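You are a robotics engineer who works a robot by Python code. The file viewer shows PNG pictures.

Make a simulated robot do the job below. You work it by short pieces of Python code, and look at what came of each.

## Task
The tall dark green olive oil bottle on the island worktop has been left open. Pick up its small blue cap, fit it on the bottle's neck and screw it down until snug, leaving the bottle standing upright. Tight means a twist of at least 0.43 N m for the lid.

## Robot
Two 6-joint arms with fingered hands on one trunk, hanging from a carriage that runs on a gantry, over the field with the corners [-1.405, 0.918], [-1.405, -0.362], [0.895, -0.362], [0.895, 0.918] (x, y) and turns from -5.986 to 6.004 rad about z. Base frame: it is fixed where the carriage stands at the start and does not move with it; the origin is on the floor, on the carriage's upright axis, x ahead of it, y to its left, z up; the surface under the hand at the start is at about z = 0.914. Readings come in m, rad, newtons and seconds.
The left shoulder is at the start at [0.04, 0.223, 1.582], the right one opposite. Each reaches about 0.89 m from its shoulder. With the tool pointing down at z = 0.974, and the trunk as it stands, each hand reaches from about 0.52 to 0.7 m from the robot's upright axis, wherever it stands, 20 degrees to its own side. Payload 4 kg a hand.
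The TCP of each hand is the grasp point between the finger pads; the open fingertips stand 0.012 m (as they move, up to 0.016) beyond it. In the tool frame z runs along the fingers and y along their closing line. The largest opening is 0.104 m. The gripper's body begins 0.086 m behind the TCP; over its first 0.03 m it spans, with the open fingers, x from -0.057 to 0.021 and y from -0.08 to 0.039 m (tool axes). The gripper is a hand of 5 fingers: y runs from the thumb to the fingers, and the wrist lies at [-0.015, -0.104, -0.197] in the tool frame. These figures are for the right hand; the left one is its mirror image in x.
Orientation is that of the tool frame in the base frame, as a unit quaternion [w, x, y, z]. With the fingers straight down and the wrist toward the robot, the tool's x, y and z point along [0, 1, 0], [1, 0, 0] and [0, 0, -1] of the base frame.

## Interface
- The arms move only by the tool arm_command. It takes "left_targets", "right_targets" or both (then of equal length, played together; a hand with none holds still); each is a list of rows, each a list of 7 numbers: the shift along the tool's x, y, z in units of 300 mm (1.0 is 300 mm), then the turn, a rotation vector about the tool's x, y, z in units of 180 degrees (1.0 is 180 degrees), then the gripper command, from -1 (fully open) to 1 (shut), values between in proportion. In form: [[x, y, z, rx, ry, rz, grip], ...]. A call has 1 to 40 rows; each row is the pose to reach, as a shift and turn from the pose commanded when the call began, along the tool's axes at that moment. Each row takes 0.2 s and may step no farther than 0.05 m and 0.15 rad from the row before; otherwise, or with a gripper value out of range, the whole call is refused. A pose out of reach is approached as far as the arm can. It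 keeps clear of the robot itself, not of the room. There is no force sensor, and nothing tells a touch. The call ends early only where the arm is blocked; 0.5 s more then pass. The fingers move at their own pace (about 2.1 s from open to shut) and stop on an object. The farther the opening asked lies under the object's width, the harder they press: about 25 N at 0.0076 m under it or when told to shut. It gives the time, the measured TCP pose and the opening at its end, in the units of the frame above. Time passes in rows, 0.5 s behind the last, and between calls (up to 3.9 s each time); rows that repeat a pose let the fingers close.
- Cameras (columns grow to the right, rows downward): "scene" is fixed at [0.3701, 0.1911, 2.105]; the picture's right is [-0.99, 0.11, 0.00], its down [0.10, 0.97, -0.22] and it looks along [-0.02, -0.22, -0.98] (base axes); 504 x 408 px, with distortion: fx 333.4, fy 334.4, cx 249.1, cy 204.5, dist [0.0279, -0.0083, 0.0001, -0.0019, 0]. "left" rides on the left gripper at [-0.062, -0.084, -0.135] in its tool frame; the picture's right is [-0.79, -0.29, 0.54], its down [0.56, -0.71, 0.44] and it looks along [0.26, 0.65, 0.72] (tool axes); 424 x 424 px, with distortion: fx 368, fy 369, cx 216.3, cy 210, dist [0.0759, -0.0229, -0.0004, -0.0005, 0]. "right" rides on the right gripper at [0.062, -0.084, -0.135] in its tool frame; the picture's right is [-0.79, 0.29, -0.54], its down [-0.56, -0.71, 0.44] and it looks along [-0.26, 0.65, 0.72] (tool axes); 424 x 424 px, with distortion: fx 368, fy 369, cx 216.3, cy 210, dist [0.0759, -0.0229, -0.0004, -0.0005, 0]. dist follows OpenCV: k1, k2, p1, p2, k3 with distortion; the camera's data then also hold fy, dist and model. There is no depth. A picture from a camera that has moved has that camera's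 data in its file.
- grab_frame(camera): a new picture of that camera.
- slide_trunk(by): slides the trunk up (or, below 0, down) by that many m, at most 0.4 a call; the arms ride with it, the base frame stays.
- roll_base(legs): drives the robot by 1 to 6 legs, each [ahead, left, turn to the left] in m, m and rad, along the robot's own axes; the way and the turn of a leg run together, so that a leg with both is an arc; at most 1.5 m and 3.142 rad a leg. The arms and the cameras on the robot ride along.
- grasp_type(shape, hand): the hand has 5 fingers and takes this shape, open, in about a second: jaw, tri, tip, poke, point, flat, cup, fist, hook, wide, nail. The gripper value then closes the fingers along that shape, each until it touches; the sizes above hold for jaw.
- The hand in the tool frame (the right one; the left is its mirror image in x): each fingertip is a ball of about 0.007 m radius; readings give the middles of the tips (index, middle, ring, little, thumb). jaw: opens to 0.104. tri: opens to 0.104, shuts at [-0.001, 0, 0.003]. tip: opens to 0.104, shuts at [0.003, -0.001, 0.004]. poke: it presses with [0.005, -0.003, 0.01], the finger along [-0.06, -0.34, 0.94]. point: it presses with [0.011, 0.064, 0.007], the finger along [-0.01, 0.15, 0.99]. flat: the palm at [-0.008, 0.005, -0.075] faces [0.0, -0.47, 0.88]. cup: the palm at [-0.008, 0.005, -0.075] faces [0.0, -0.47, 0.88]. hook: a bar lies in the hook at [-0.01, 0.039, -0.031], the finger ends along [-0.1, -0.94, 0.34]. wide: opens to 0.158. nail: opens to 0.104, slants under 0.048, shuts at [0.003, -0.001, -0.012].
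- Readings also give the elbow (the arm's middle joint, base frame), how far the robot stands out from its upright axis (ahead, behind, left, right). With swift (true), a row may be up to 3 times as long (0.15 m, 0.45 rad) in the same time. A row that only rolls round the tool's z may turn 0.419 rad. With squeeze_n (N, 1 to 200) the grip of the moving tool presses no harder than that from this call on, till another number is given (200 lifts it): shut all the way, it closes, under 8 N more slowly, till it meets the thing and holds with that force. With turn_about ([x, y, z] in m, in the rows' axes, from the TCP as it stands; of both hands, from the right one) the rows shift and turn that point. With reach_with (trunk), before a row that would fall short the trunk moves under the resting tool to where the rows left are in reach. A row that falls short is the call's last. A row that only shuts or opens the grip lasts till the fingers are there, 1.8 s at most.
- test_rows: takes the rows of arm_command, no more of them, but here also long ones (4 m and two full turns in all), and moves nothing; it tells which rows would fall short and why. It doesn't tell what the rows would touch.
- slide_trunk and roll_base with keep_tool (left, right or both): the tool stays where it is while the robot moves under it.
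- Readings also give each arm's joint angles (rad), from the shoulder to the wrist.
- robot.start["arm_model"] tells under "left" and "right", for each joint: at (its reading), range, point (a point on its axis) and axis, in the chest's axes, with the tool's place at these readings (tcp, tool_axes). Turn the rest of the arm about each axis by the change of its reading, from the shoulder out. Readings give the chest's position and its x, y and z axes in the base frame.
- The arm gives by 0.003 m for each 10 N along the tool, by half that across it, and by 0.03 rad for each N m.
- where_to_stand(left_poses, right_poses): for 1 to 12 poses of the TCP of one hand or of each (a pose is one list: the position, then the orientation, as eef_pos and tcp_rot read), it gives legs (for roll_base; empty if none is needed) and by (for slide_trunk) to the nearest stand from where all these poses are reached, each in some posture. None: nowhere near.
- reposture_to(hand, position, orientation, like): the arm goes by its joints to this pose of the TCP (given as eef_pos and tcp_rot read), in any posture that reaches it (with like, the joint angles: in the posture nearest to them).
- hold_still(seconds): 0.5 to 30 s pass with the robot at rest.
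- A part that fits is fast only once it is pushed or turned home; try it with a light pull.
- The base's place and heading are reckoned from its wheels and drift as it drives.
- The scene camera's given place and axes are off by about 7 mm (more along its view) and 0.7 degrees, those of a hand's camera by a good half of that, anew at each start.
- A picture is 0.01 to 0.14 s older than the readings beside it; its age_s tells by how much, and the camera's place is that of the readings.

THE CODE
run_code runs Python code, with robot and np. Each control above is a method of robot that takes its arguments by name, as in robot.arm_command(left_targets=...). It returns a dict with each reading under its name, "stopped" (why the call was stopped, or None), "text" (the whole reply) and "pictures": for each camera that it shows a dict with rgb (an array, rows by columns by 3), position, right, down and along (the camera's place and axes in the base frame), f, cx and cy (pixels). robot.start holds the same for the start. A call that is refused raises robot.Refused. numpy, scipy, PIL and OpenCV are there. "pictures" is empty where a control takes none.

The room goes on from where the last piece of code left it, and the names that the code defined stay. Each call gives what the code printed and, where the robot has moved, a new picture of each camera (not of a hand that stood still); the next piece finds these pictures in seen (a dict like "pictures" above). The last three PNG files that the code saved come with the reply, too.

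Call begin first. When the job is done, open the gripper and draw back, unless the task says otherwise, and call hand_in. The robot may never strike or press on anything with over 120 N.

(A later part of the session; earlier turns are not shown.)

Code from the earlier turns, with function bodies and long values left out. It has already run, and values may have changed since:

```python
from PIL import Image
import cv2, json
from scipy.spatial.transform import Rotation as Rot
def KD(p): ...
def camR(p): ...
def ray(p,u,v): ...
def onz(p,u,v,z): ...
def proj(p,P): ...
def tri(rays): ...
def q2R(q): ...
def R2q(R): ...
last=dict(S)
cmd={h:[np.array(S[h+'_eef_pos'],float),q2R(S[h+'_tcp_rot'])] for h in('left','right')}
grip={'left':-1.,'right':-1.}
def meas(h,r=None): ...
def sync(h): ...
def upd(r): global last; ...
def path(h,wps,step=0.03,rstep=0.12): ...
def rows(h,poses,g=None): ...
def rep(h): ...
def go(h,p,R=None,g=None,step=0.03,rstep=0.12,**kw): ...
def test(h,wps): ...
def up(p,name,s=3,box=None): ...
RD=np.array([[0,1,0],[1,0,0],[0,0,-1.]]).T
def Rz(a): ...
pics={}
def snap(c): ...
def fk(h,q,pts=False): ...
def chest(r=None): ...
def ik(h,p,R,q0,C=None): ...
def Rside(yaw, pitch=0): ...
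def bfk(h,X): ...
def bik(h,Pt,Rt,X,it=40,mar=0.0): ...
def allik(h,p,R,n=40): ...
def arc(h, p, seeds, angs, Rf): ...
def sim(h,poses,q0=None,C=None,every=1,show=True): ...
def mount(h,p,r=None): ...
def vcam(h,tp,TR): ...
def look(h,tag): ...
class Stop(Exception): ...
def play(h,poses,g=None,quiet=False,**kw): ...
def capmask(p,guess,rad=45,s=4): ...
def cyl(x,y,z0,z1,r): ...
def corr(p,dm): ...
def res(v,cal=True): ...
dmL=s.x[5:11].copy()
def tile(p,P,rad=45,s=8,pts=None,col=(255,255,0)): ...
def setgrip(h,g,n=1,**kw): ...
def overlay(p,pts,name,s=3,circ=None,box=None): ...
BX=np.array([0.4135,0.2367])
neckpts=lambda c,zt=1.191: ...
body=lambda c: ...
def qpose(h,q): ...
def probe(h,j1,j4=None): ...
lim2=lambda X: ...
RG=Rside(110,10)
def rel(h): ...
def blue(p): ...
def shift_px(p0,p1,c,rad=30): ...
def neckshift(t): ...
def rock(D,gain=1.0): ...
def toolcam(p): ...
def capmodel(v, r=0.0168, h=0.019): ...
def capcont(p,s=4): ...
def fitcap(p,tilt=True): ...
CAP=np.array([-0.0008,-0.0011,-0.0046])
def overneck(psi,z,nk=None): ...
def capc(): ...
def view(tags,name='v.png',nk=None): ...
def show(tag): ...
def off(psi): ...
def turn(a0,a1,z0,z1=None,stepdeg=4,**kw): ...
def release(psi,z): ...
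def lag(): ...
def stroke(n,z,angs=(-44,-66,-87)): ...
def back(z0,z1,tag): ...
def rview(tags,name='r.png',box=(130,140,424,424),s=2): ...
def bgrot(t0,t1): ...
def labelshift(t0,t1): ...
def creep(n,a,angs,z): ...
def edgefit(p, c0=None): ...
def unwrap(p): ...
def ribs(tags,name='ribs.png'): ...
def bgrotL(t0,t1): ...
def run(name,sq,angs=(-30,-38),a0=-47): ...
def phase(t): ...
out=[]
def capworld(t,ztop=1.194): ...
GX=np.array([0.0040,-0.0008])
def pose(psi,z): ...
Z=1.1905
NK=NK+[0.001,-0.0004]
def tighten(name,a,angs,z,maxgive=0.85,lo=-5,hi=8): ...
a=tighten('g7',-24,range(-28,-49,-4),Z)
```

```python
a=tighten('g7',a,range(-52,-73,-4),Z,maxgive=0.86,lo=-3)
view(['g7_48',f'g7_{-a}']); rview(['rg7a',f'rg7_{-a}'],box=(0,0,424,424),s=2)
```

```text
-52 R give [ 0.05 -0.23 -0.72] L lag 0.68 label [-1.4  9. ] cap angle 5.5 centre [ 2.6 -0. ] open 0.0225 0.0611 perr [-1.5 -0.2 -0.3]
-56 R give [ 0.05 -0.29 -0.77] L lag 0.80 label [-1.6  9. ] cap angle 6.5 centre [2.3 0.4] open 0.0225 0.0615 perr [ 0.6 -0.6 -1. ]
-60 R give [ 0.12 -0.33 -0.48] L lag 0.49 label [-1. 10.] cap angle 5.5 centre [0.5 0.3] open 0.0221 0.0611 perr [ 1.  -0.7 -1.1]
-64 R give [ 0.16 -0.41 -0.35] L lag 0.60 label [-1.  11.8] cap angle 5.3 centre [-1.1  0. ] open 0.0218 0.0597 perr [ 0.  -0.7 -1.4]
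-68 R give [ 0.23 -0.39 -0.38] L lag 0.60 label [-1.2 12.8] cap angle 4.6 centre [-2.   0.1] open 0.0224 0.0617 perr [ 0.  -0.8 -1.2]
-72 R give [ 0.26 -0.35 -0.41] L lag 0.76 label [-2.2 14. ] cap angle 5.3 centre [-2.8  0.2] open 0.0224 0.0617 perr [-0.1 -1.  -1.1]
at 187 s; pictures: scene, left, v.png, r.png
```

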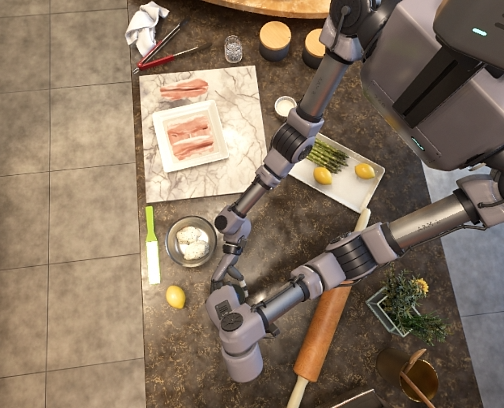

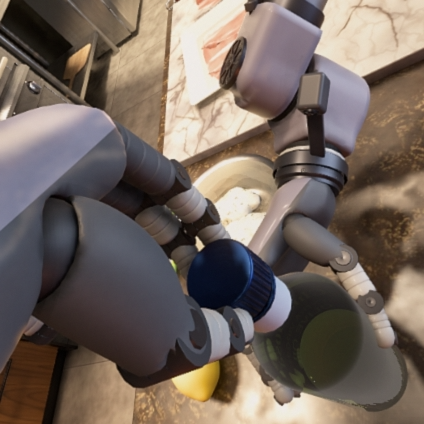

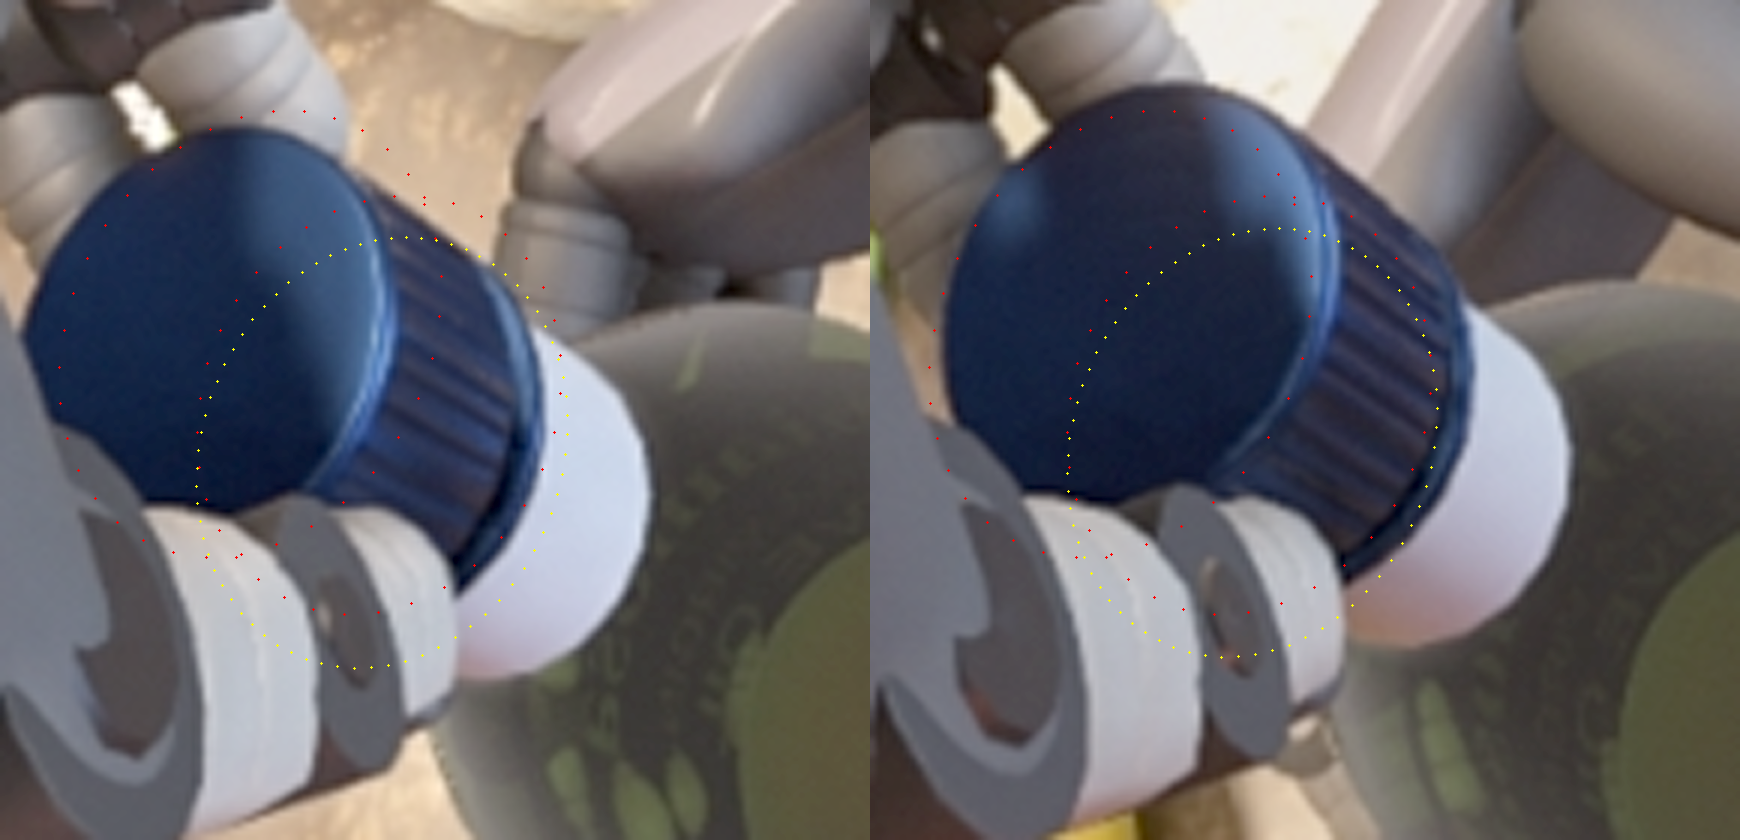

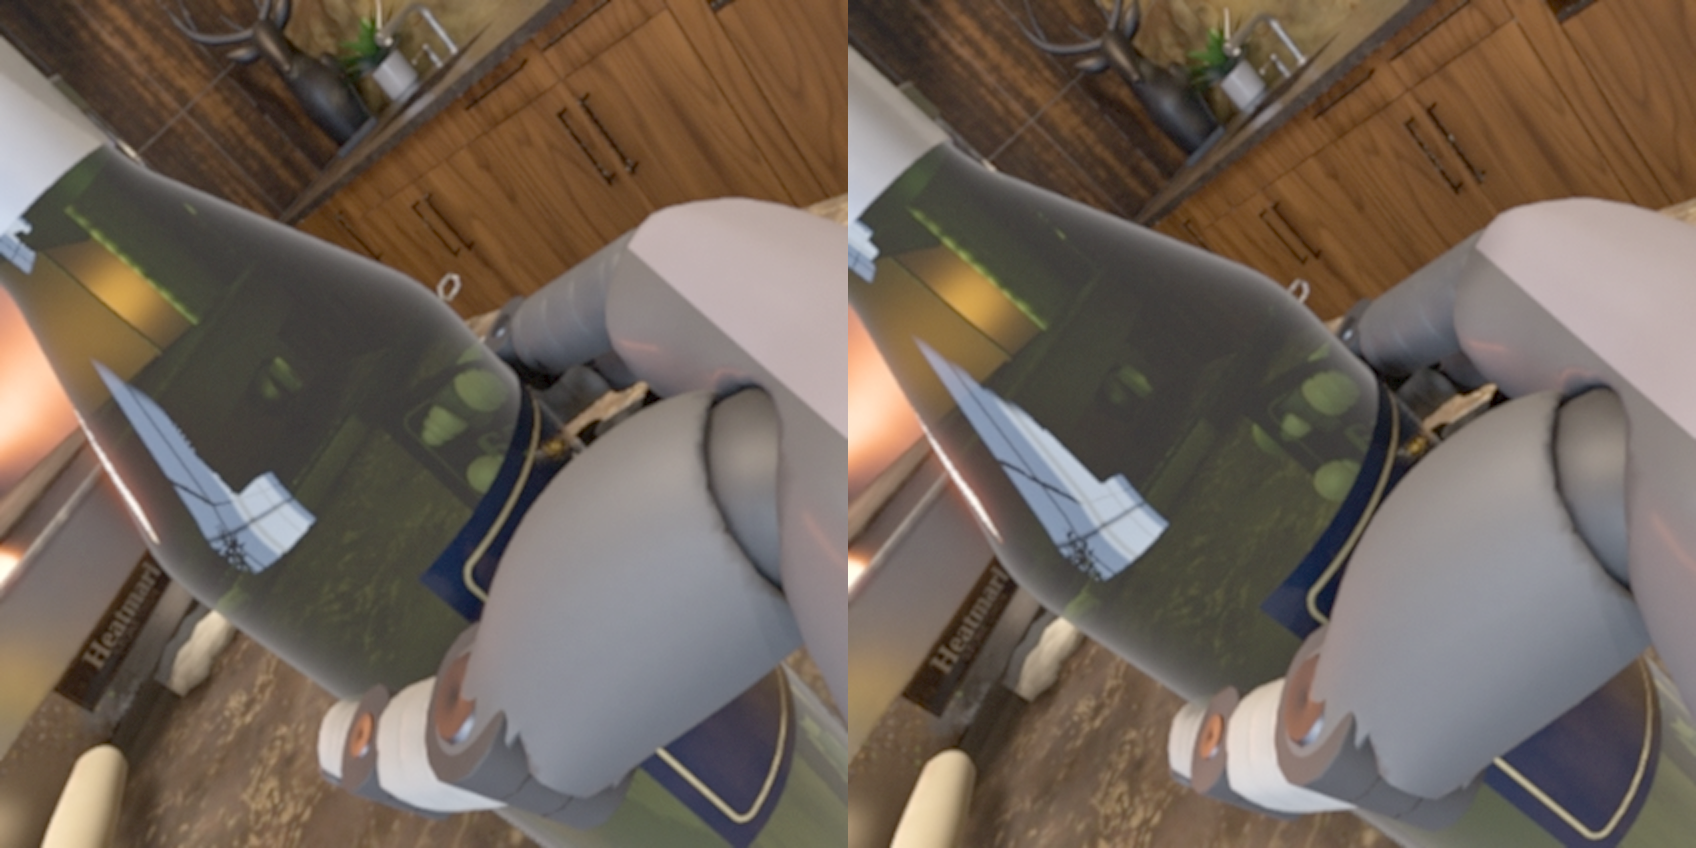

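```python
setgrip('left',-0.1,2); look('left','g7r'); look('right','rg7r'); lag()
print('spring-back left',bgrotL('g7_72','g7r'),'right',bgrot('rg7_72','rg7r'),'label',labelshift('rg7a','rg7r'),labelshift('rk2a','rg7r'))
GX=np.array([0.0,0.0]); NK=np.array([0.4135,0.236])
play('left',[pose(-72,Z)],quiet=True)
turn(-72,-24,Z,stepdeg=7,quiet=True); look('left','g8o'); print(phase('g8o'),capworld('g8o'))
setgrip('right',1.0,3,squeeze_n=8)
setgrip('right',-0.8,3); rep('right'); look('left','g8f'); look('right','rg8f'); print(phase('g8f'),capworld('g8f'))
view(['g8o','g8f']); rview(['r3','rg8f'],box=(0,0,424,424),s=2)
```

```text
left g -0.1 open 0.0577 [[-0.0089, 0.0363, 0.0043], [0.01, 0.0358, 0.0043], [0.0262, -0.0066, -0.0553], [0.0416, -0.0104, -0.0622], [0.0, -0.0367, 0.003]]
  t 188.7 L [-0.08 -0.24  0.19] [-1.9 -1.  -2.3] z 1.1882 open 0.0577 | R [0.17 0.02 0.19] [-0.8  2.3  2. ] 0.0613
spring-back left [ 0.1  -0.04 -0.67] right [-0.11  0.43  0.45] label (array([0.4, 7.2]), 0.92) (array([ 0.2, 12.8]), 0.82)
(np.float64(7.625799809365882), array([-2.7858,  4.5764])) [0.4161 0.2316 1.194 ]
right g 1.0 open 0.0678 [[0.0099, 0.0464, 0.0047], [-0.0102, 0.0406, 0.0037], [-0.0303, 0.0417, 0.0004], [-0.0522, 0.0414, -0.012], [0.0012, -0.0366, 0.0033]]
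right g -0.8 open 0.0939 [[0.0112, 0.0557, 0.0023], [-0.0104, 0.0539, 0.0041], [-0.031, 0.0548, 0.0002], [-0.0531, 0.0511, -0.0161], [0.0005, -0.0546, 0.0028]]
right t 194.5 pos [0.4089 0.2415 1.0454] err [-0.8333  3.0401  1.8209] rerr(deg,base) [0.03 0.11 0.18] open 0.0939 q [0.476, -0.202, 0.0, 0.698, 1.712, -0.614, -0.611] elb [0.1982, -0.1632, 1.2583] stopped None
(np.float64(7.7595993662768965), array([-1.1532,  2.4574])) [0.4151 0.2336 1.194 ]
at 194 s; pictures: scene, right, left, v.png, r.png
```

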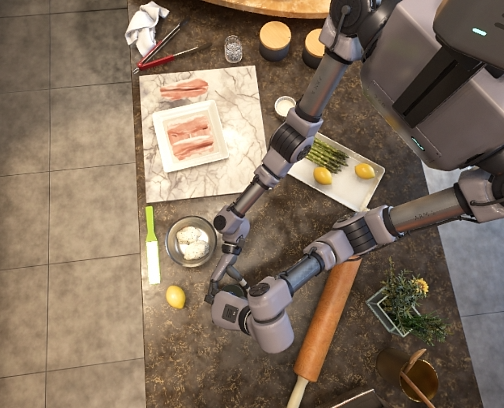

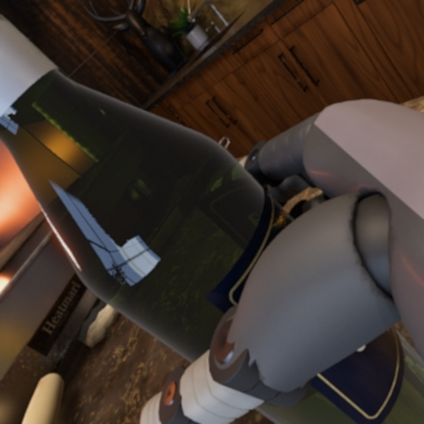

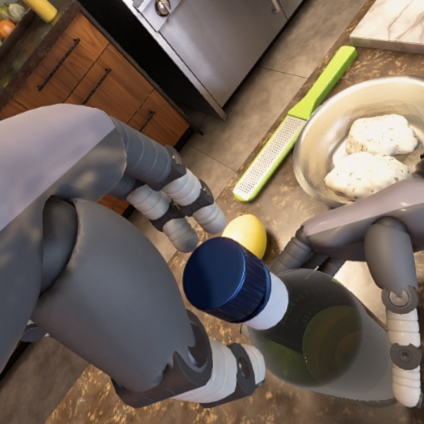

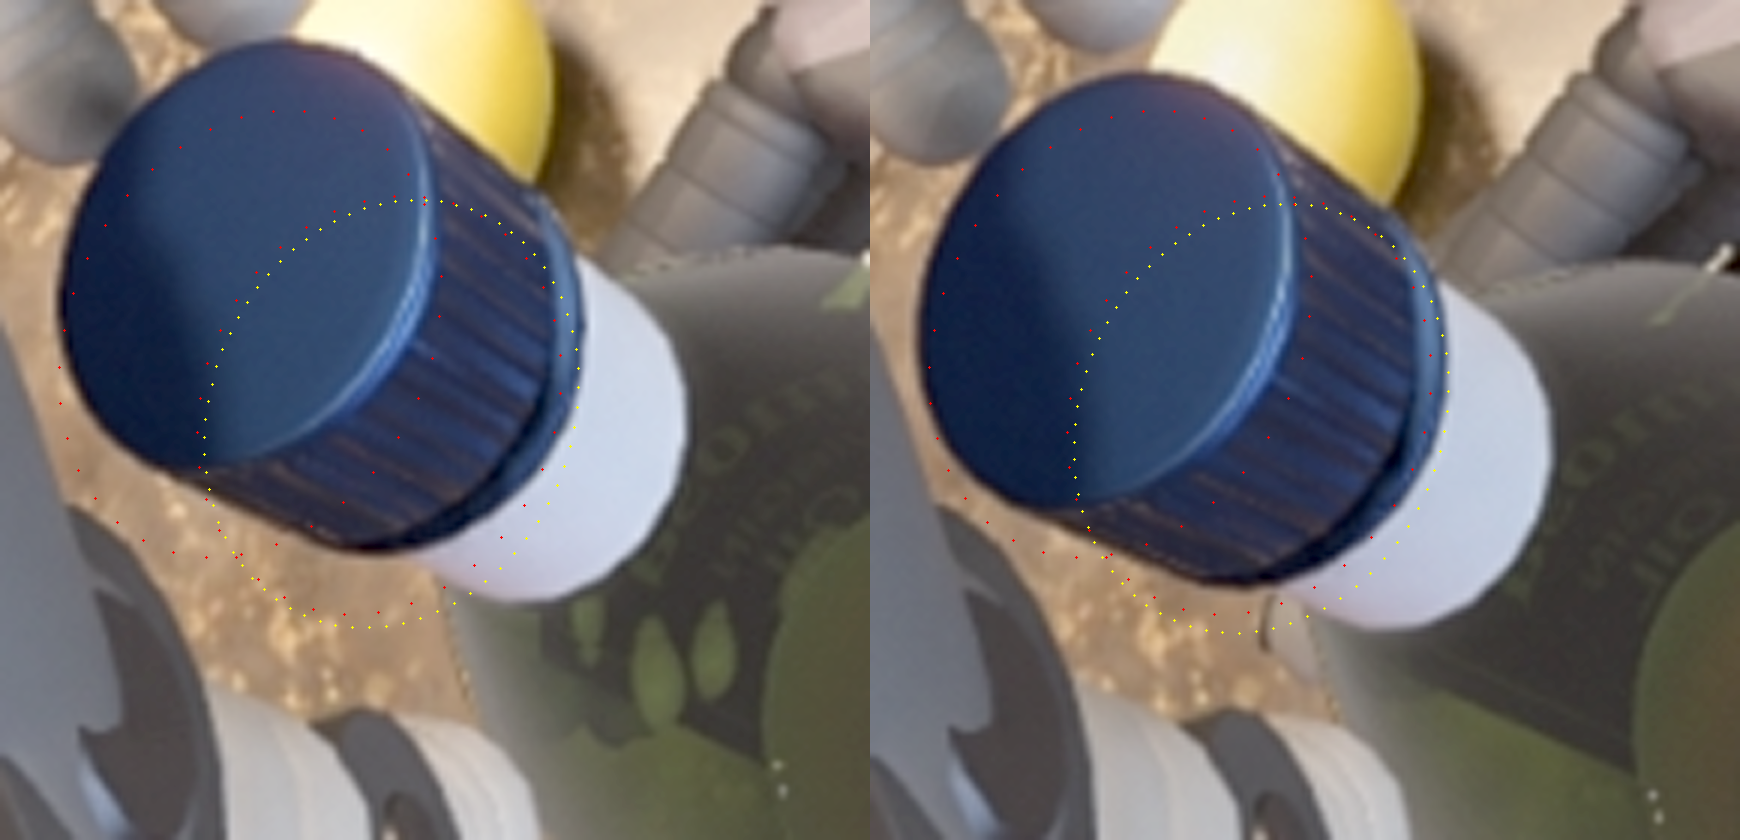

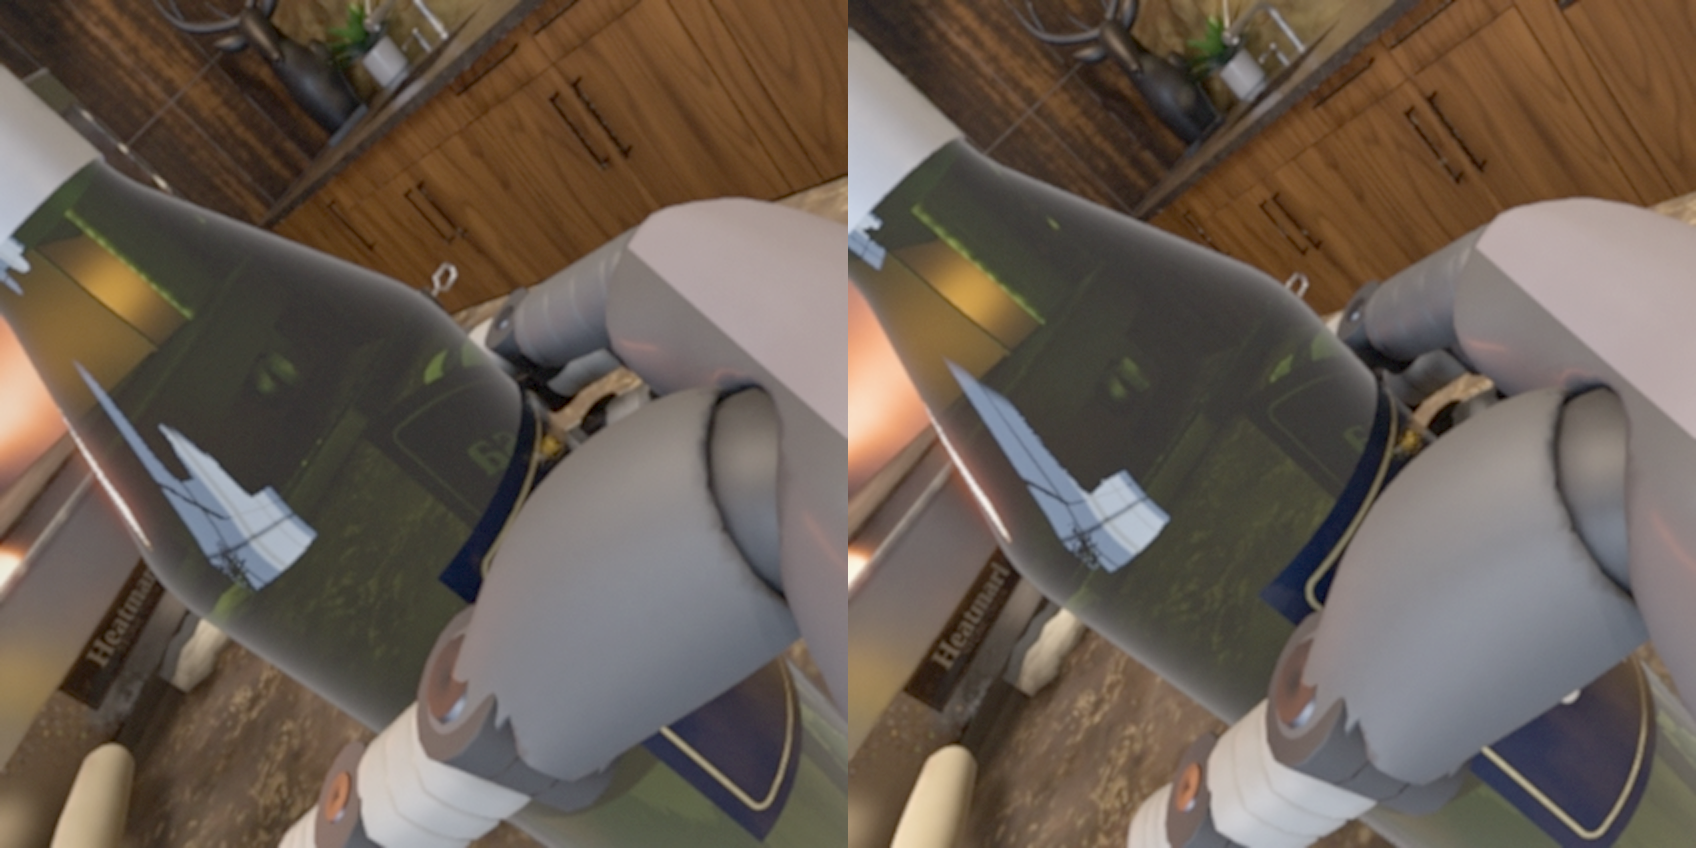

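```python
go('right',cmd['right'][0]-0.003*RG[:,2]+[0,0,0.0005],quiet=True)
setgrip('right',1.0,5,squeeze_n=6); look('left','g8b'); print(capworld('g8b'))
setgrip('right',1.0,5,squeeze_n=200); setgrip('right',1.0,8); rep('right')
look('left','g8c'); print(phase('g8c'),capworld('g8c'))
view(['g8f','g8b','g8c'])
```

```text
right g 1.0 open 0.0644 [[0.0096, 0.0391, 0.0042], [-0.0102, 0.0391, 0.0039], [-0.0294, 0.0413, 0.0004], [-0.0507, 0.0389, -0.0126], [-0.0006, -0.0403, 0.0027]]
[0.4144 0.2326 1.194 ]
right g 1.0 open 0.0569 [[0.0091, 0.0376, 0.0041], [-0.0106, 0.0389, 0.0038], [-0.0298, 0.0411, -0.0003], [-0.0507, 0.0389, -0.0126], [0.0003, -0.0382, 0.0032]]
right g 1.0 open 0.0573 [[0.0091, 0.0376, 0.0041], [-0.0106, 0.0389, 0.0038], [-0.0298, 0.0411, -0.0003], [-0.0507, 0.0389, -0.0126], [0.0003, -0.0382, 0.0032]]
right t 200.7 pos [0.4104 0.2391 1.0452] err [-0.3438  3.4163  0.6   ] rerr(deg,base) [0.03 0.11 0.18] open 0.0573 q [0.466, -0.201, 0.0, 0.723, 1.693, -0.614, -0.59] elb [0.196, -0.1641, 1.2607] stopped None
(np.float64(7.3315407449051735), array([-2.5628,  3.2914])) [0.4154 0.2322 1.194 ]
at 201 s; pictures: scene, right, v.png
```

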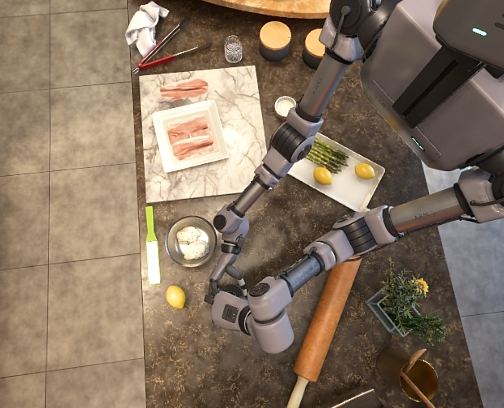

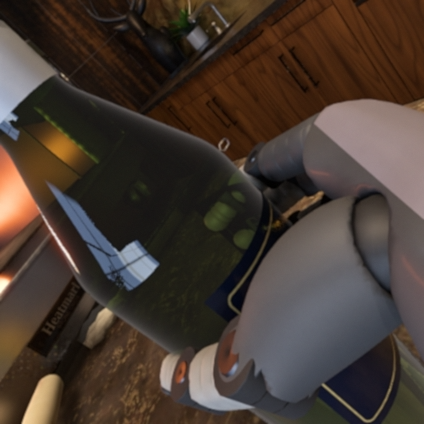

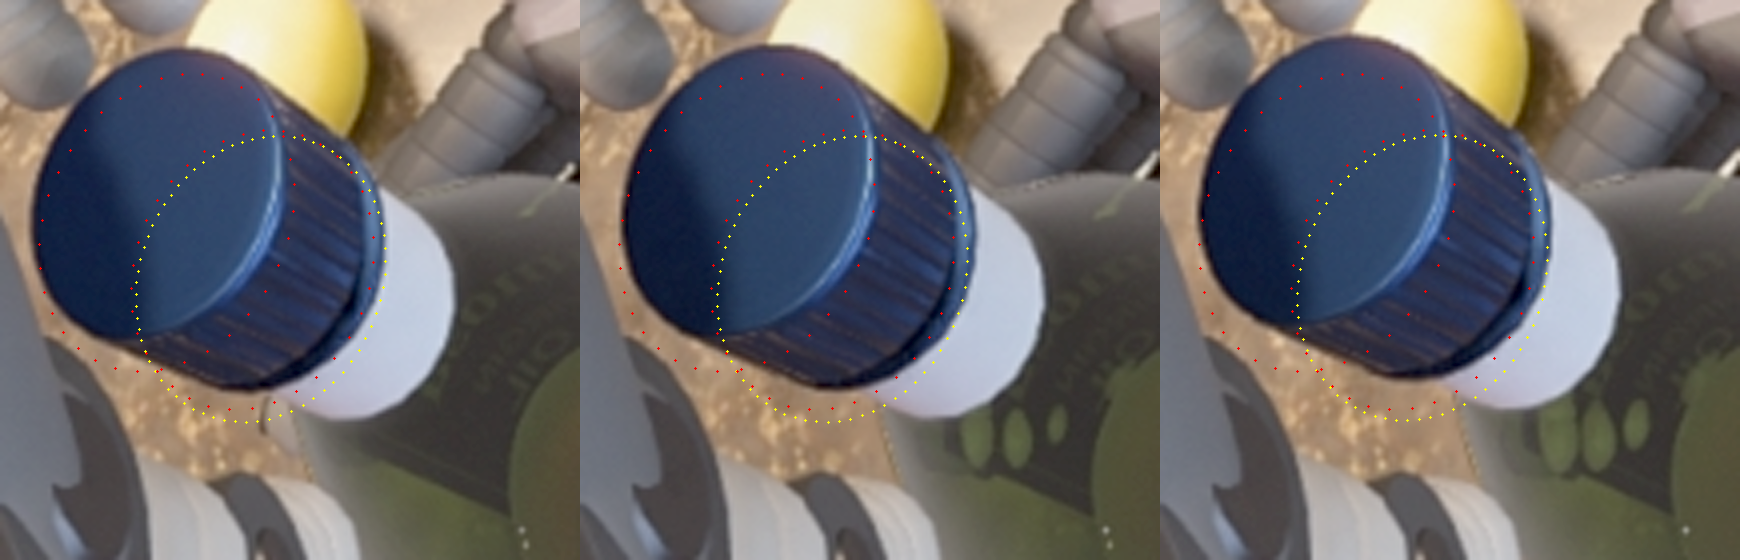

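```python
def labelshift(t0,t1):
    A=cv2.resize(pics[t0]['rgb'][284:312,200:234],None,fx=5,fy=5,interpolation=cv2.INTER_CUBIC); B=cv2.resize(pics[t1]['rgb'][254:342,170:264],None,fx=5,fy=5,interpolation=cv2.INTER_CUBIC)
    _,mx,_,loc=cv2.minMaxLoc(cv2.matchTemplate(B,A,cv2.TM_CCOEFF_NORMED)); return np.array(loc)/5-30,round(mx,2)
NK=np.array([0.4157,0.2323]); GX=np.array([0.006,-0.0008])
play('left',path('left',[pose(-26,Z)],0.003))
look('left','g8p'); print(phase('g8p'),capworld('g8p'))
setgrip('left',0.2,2)
setgrip('left',1.0,6,squeeze_n=200); setgrip('left',1.0,8)
look('left','g8a'); look('right','rg8a'); print(phase('g8a')); lag()
a=tighten('g8',-26,range(-30,-47,-4),Z,maxgive=0.9,lo=2,hi=10)
view(['g8p','g8a',f'g8_{-a}'])
```

```text
left t 202.0 pos [0.4138 0.225  1.1893] err [-0.6627 -1.575  -1.2   ] rerr(deg,base) [-0.29 -0.18  0.01] open 0.0577 q [0.602, -0.264, 0.0, 1.47, 0.267, -1.648, -0.791] elb [0.0828, 0.1005, 1.291] stopped None
(np.float64(7.113568339044253), array([ 6.2868, -1.4242])) [0.4147 0.2321 1.194 ]
left g 0.2 open 0.0411 [[-0.0083, 0.0275, 0.0037], [0.0108, 0.0276, 0.0042], [0.0262, -0.0066, -0.0553], [0.0416, -0.0104, -0.0622], [0.0005, -0.0292, 0.0028]]
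left g 1.0 open 0.0244 [[-0.0065, 0.0169, 0.0043], [0.0096, 0.0188, 0.0039], [0.0273, -0.0067, -0.0634], [0.0423, -0.0092, -0.0693], [-0.0006, -0.0228, 0.0024]]
left g 1.0 open 0.0248 [[-0.0065, 0.0169, 0.0043], [0.0096, 0.0188, 0.0039], [0.0278, -0.0042, -0.0662], [0.0423, -0.0065, -0.0697], [-0.0006, -0.0228, 0.0024]]
(np.float64(8.068209275089504), array([ 6.4868, -1.6887]))
  t 207.7 L [-0.29 -0.18  0.01] [-0.8 -1.6 -1.4] z 1.1891 open 0.0248 | R [ 0.11 -0.03  0.38] [-0.8  2.8  0.8] 0.057
-30 R give [-0.01  0.02 -0.08] L lag 0.26 label [-0.6  0.2] cap angle 7.8 centre [ 6.3 -1.5] open 0.0245 0.0571 perr [-0.7  0.2 -2. ]
-34 R give [-0.05  0.02 -0.21] L lag 0.31 label [-1.4  1.2] cap angle 7.9 centre [ 5.9 -1.3] open 0.0235 0.0575 perr [-2.3 -1.  -0.6]
-38 R give [-0.02  0.01 -0.43] L lag 0.72 label [-2.   1.8] cap angle 8.8 centre [ 5.5 -1.3] open 0.0229 0.0576 perr [-1.8 -1.2 -0.7]
-42 R give [-0.03  0.02 -0.62] L lag 0.67 label [-3.   1.4] cap angle 8.2 centre [ 6.3 -1.4] open 0.0226 0.0576 perr [-0.2  0.6 -1.1]
-46 R give [-0.05  0.01 -0.79] L lag 0.77 label [-3.6  1.6] cap angle 8.3 centre [ 7.  -1.7] open 0.0221 0.0574 perr [-0.3  0.  -1. ]
at 212 s; pictures: scene, left, v.png
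```

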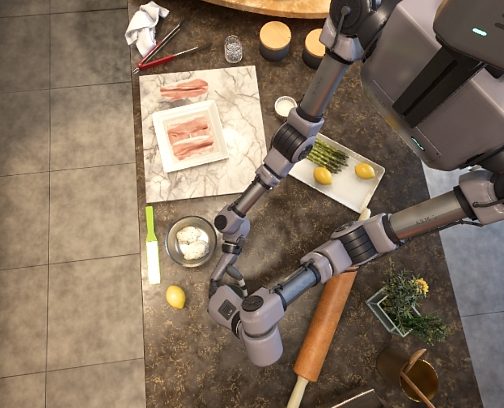

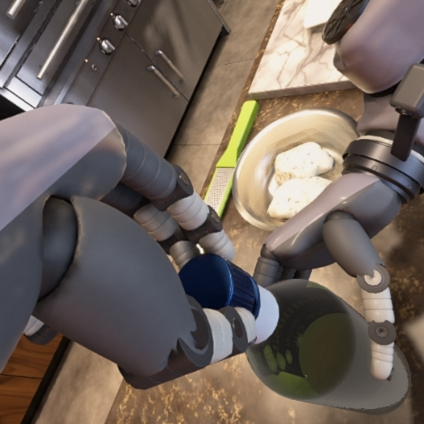

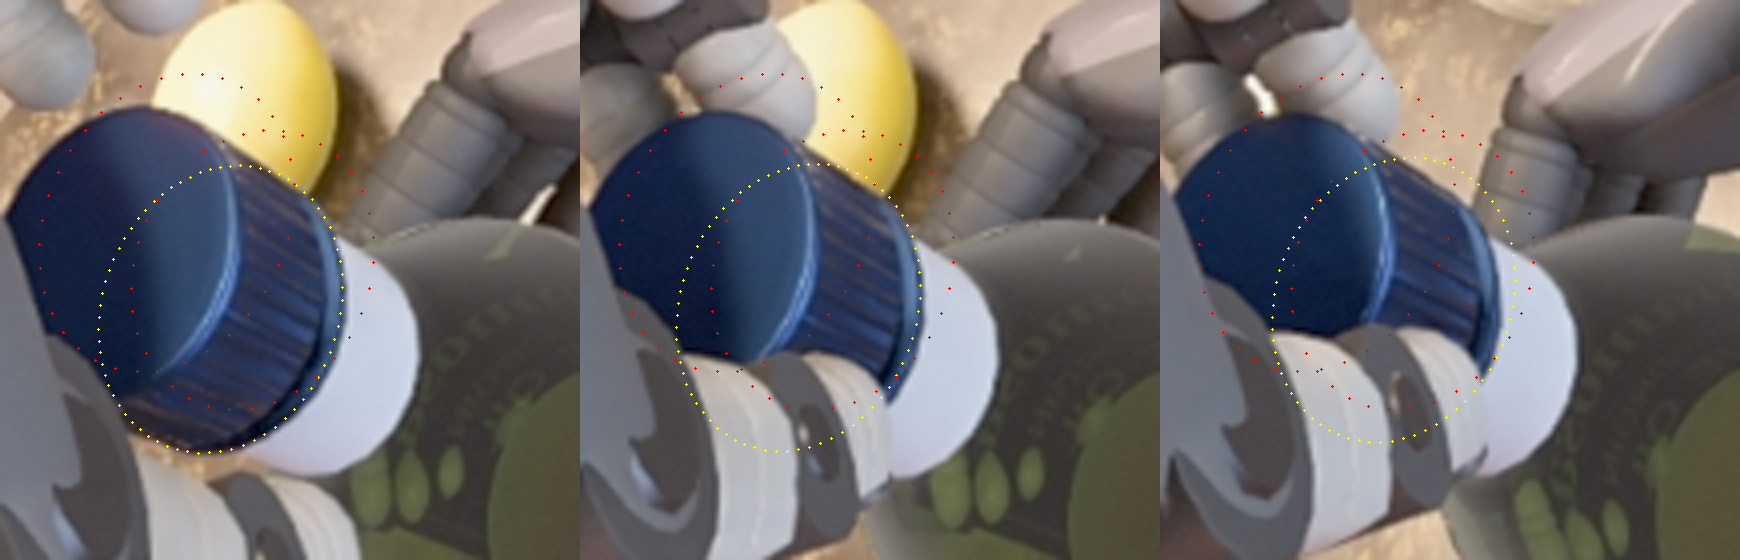

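```python
a=tighten('g8',a,range(-49,-62,-3),Z,maxgive=1.02,lo=2,hi=9.3)
print(last['left_fingertips'])
view(['g8_46',f'g8_{-a}'])
```

```text
-49 R give [-0.34  0.27 -0.57] L lag 0.37 label [-7.2 -4.8] cap angle 4.8 centre [2.9 3. ] open 0.0194 0.0573 perr [-1.1 -1.  -0.8]
-52 R give [-0.41  0.45 -0.38] L lag 0.07 label [-6.4 -6.8] cap angle 0.7 centre [3.1 0.2] open 0.0177 0.0576 perr [-0.9 -1.5 -0.9]
-55 R give [-0.4   0.58 -0.19] L lag 0.17 label [-6.  -6.4] cap angle 5.6 centre [2.2 2.4] open 0.0165 0.0585 perr [-1.3 -0.2 -0.9]
-58 R give [-0.39  0.59 -0.15] L lag -0.06 label [-5.2 -6.6] cap angle 7.7 centre [ 1.5 -0.3] open 0.0161 0.0577 perr [-1.1 -0.  -1.1]
[[-0.0066, 0.0066, 0.0019], [0.0094, 0.0166, 0.0029], [0.0278, -0.0042, -0.0662], [0.0423, -0.0065, -0.0697], [0.0003, -0.0167, 0.0022]]
at 216 s; pictures: scene, left, v.png
```

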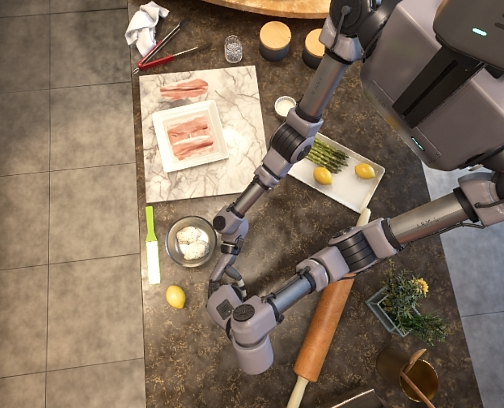

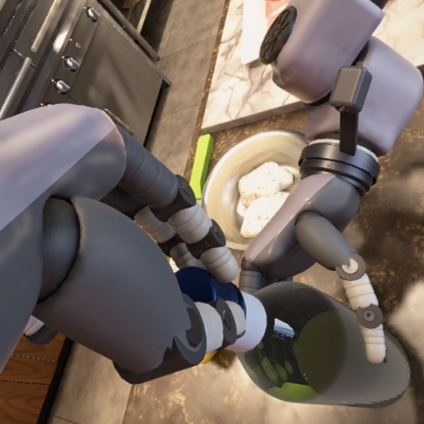

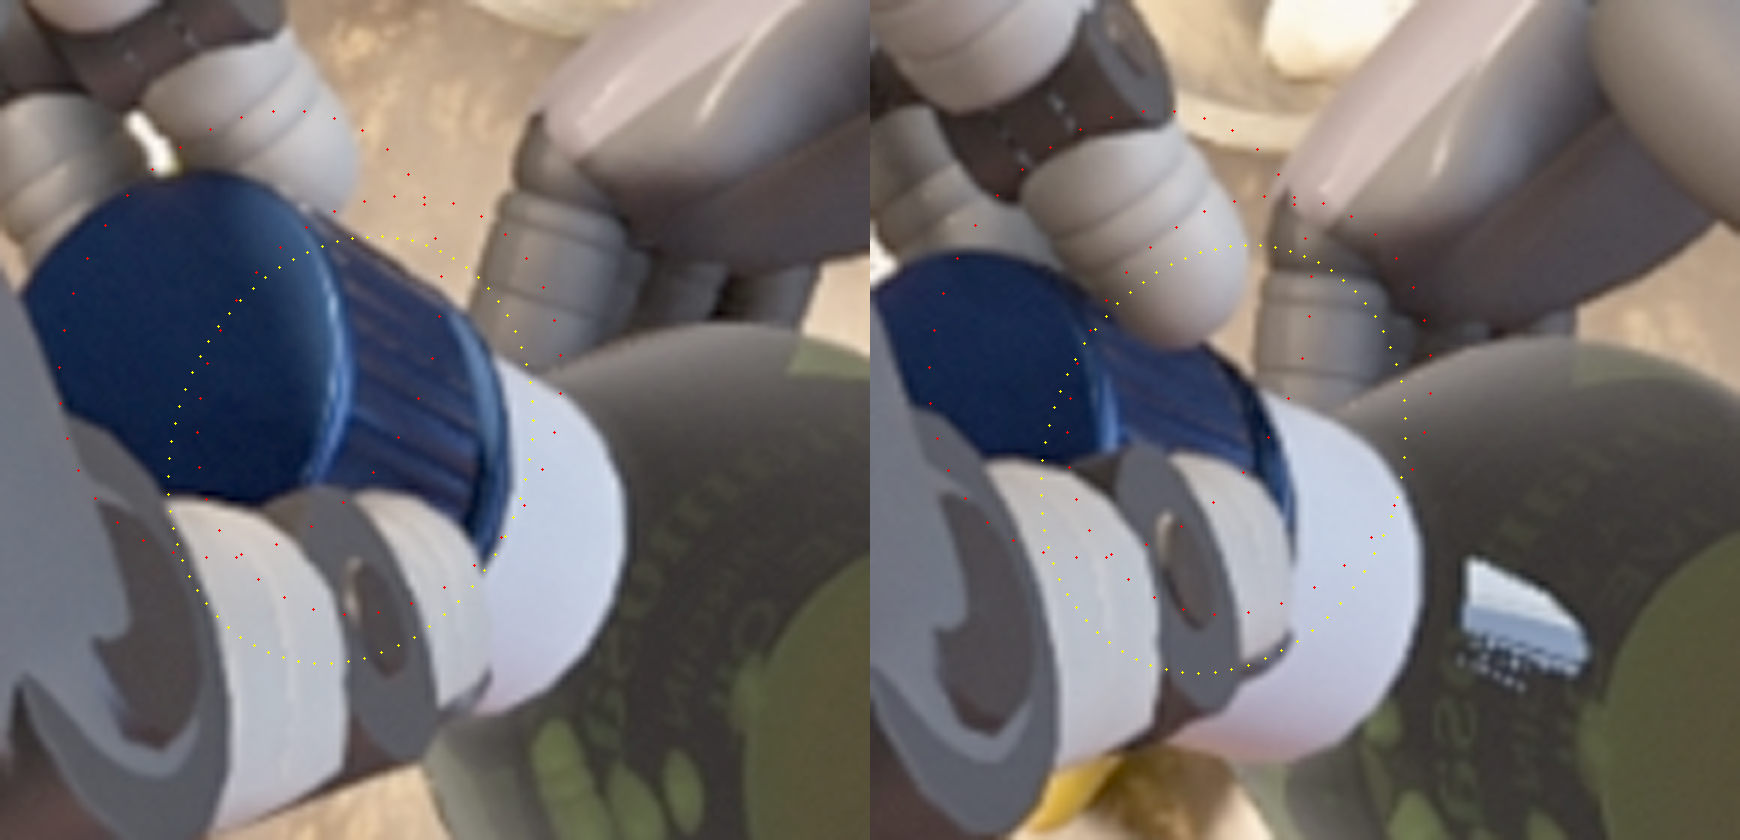

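```python
setgrip('left',-0.3,3); look('left','g8r'); look('right','rg8r'); lag()
print('right',bgrot('rg8a','rg8r'),labelshift('rg8a','rg8r'))
GX=np.array([0.0,0.0])
play('left',path('left',[pose(-58,Z)],0.003),quiet=True)
turn(-58,-26,Z,stepdeg=7,quiet=True); look('left','g9o'); print(phase('g9o'),capworld('g9o'))
view(['g8c','g9o']); rview(['rg8a','rg8r'],box=(0,0,424,424),s=2)
```

```text
left g -0.3 open 0.0667 [[-0.0093, 0.0407, 0.0037], [0.0107, 0.0407, 0.0041], [0.0256, -0.0075, -0.0562], [0.0414, -0.0101, -0.0621], [-0.0002, -0.0422, 0.0026]]
  t 218.3 L [-0.08 -0.14  0.16] [-1.9 -0.1 -1.6] z 1.1889 open 0.0667 | R [-0.15  0.13  0.13] [-0.5  2.9  1.7] 0.0582
right [-0.18  0.22 -0.14] (array([-1.6,  0.8]), 0.99)
(np.float64(7.393849556467911), array([-0.094, -0.295])) [0.4155 0.2316 1.194 ]
at 221 s; pictures: scene, left, v.png, r.png
```

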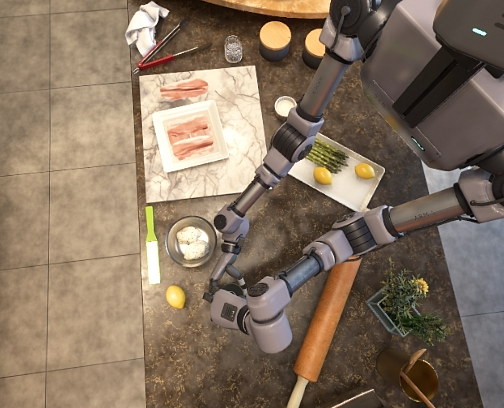

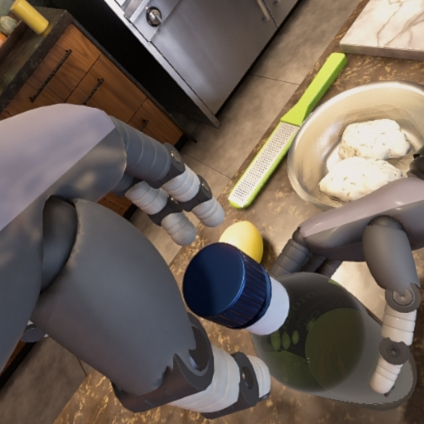

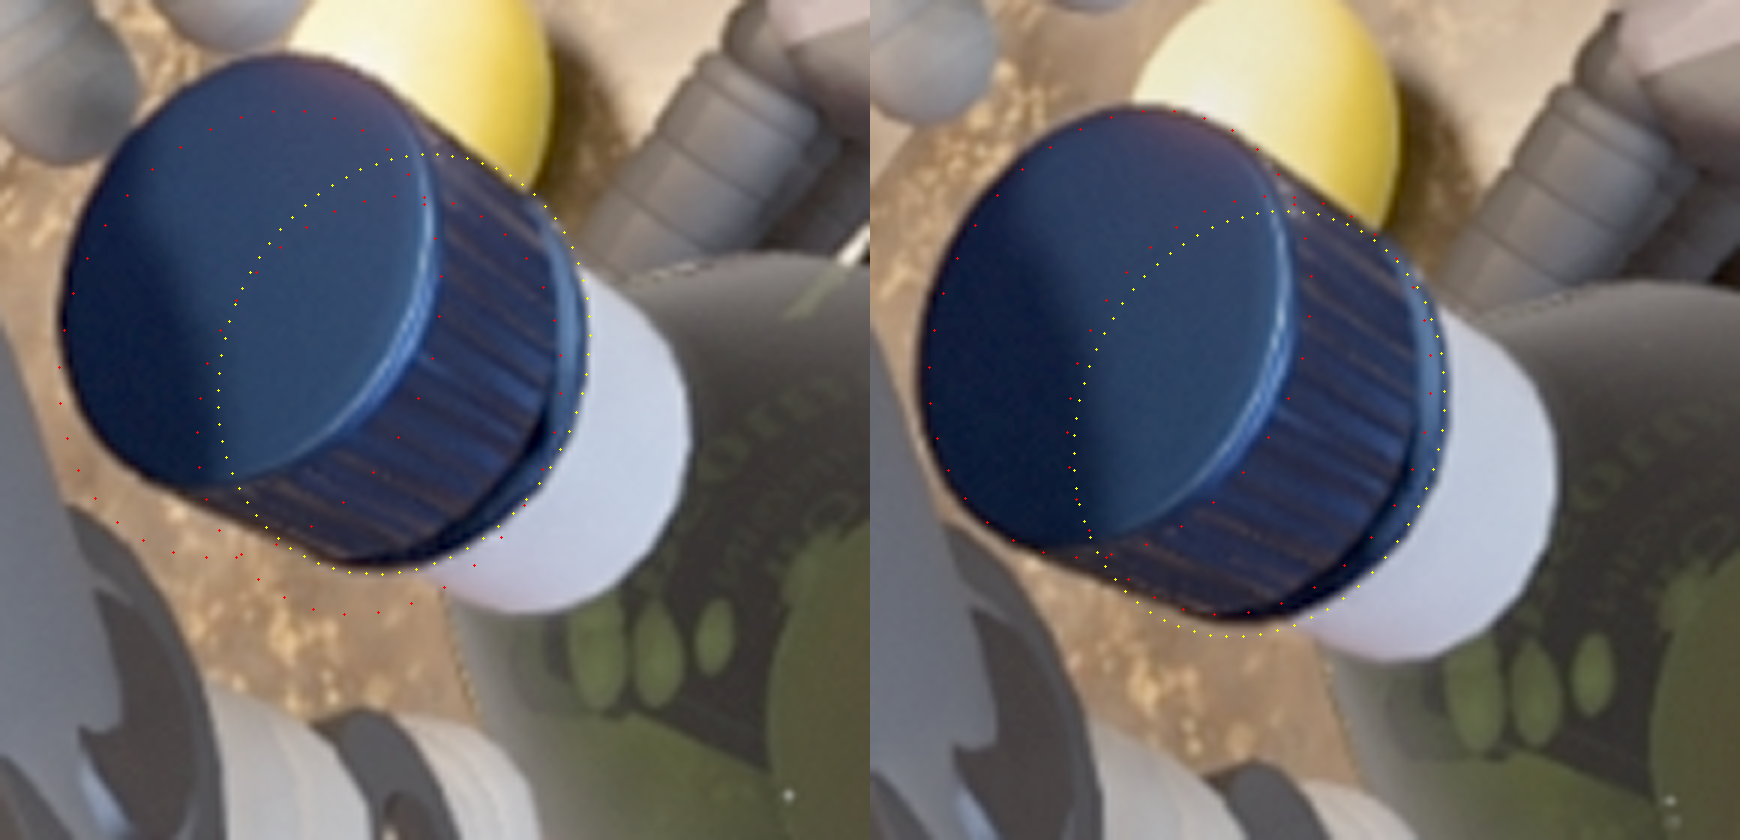

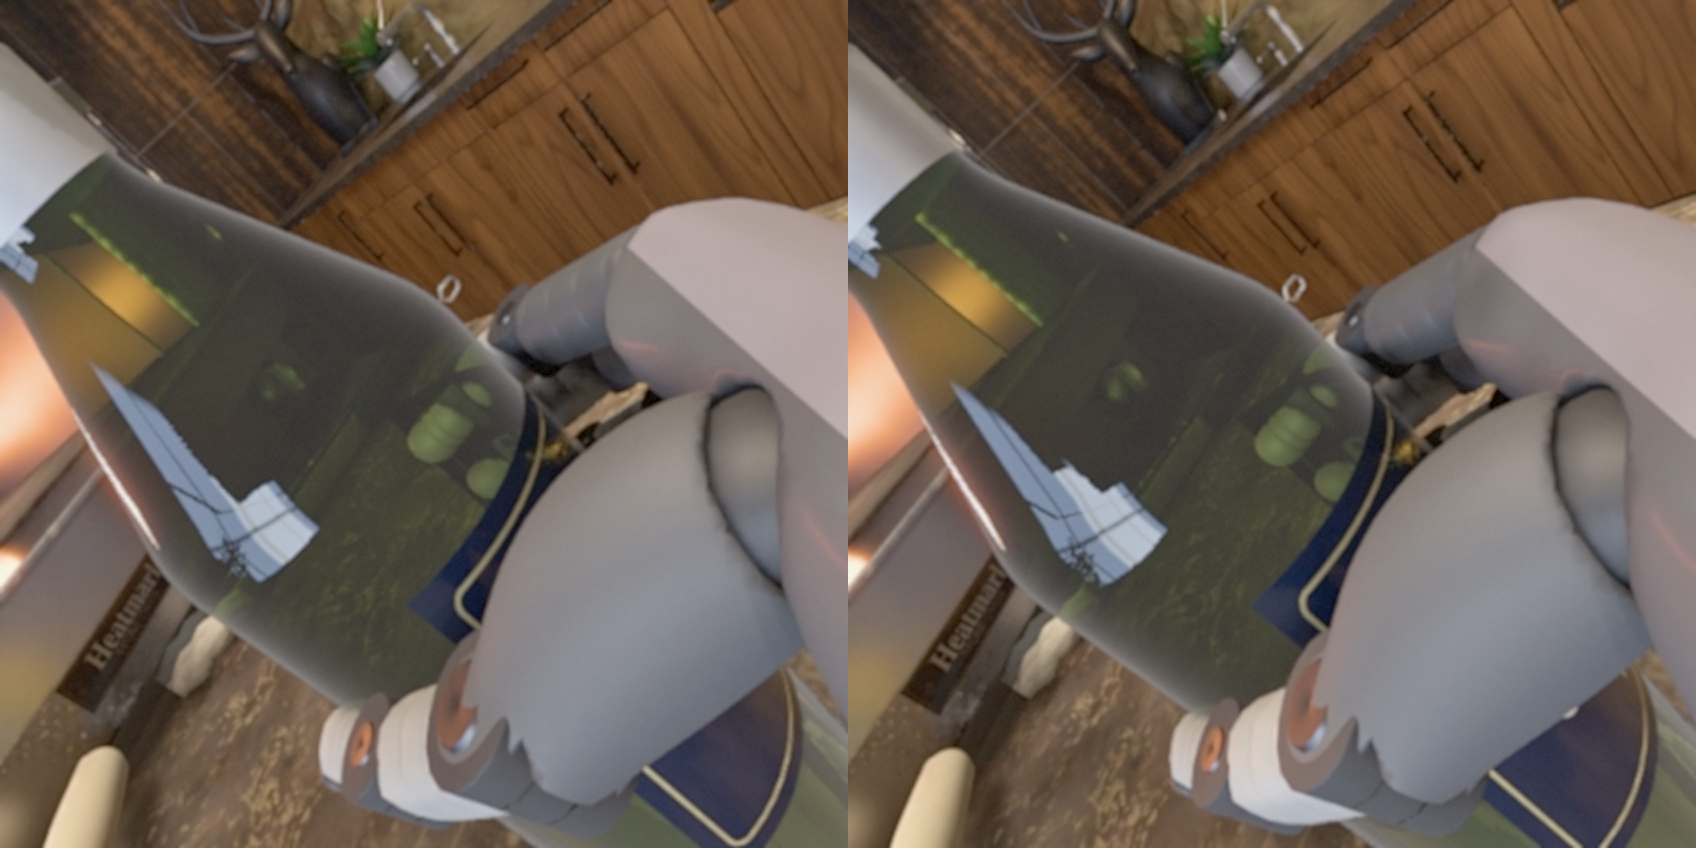

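```python
play('left',path('left',[pose(-26,Z+0.035)],0.01),quiet=True)
r=upd(robot.grasp_type(shape='jaw',hand='left')); grip['left']=-1.0
setgrip('left',-0.1,2)
NK=np.array([0.4155,0.2320]); GX=np.array([0.008,-0.0008]); Z=1.1890
play('left',path('left',[pose(-28,Z+0.035),pose(-28,Z)],0.006))
look('left','g9p'); print(phase('g9p'),capworld('g9p'))
setgrip('left',0.15,2); look('left','g9q')
up(pics['g9q'],'v.png',4,(110,170,330,400))
```

```text
left g -0.1 open 0.0573 [[-0.009, 0.0353, 0.0037], [0.0096, 0.0363, 0.0032], [0.0295, 0.0362, 0.0007], [0.0514, 0.0353, -0.0125], [0.0002, -0.037, 0.0031]]
left t 226.9 pos [0.4119 0.2243 1.1886] err [-1.2614 -0.2885 -0.4   ] rerr(deg,base) [-0.24 -0.28  0.1 ] open 0.0572 q [0.604, -0.26, 0.0, 1.468, 0.283, -1.66, -0.813] elb [0.084, 0.1001, 1.2882] stopped None
(np.float64(8.927139455100766), array([8.5317, 0.065 ])) [0.4165 0.2319 1.194 ]
left g 0.15 open 0.0437 [[-0.0085, 0.0292, 0.0045], [0.0099, 0.0288, 0.0042], [0.0278, 0.0296, -0.0001], [0.0483, 0.0296, -0.0114], [0.0004, -0.0299, 0.0028]]
at 228 s; pictures: scene, left, v.png
```

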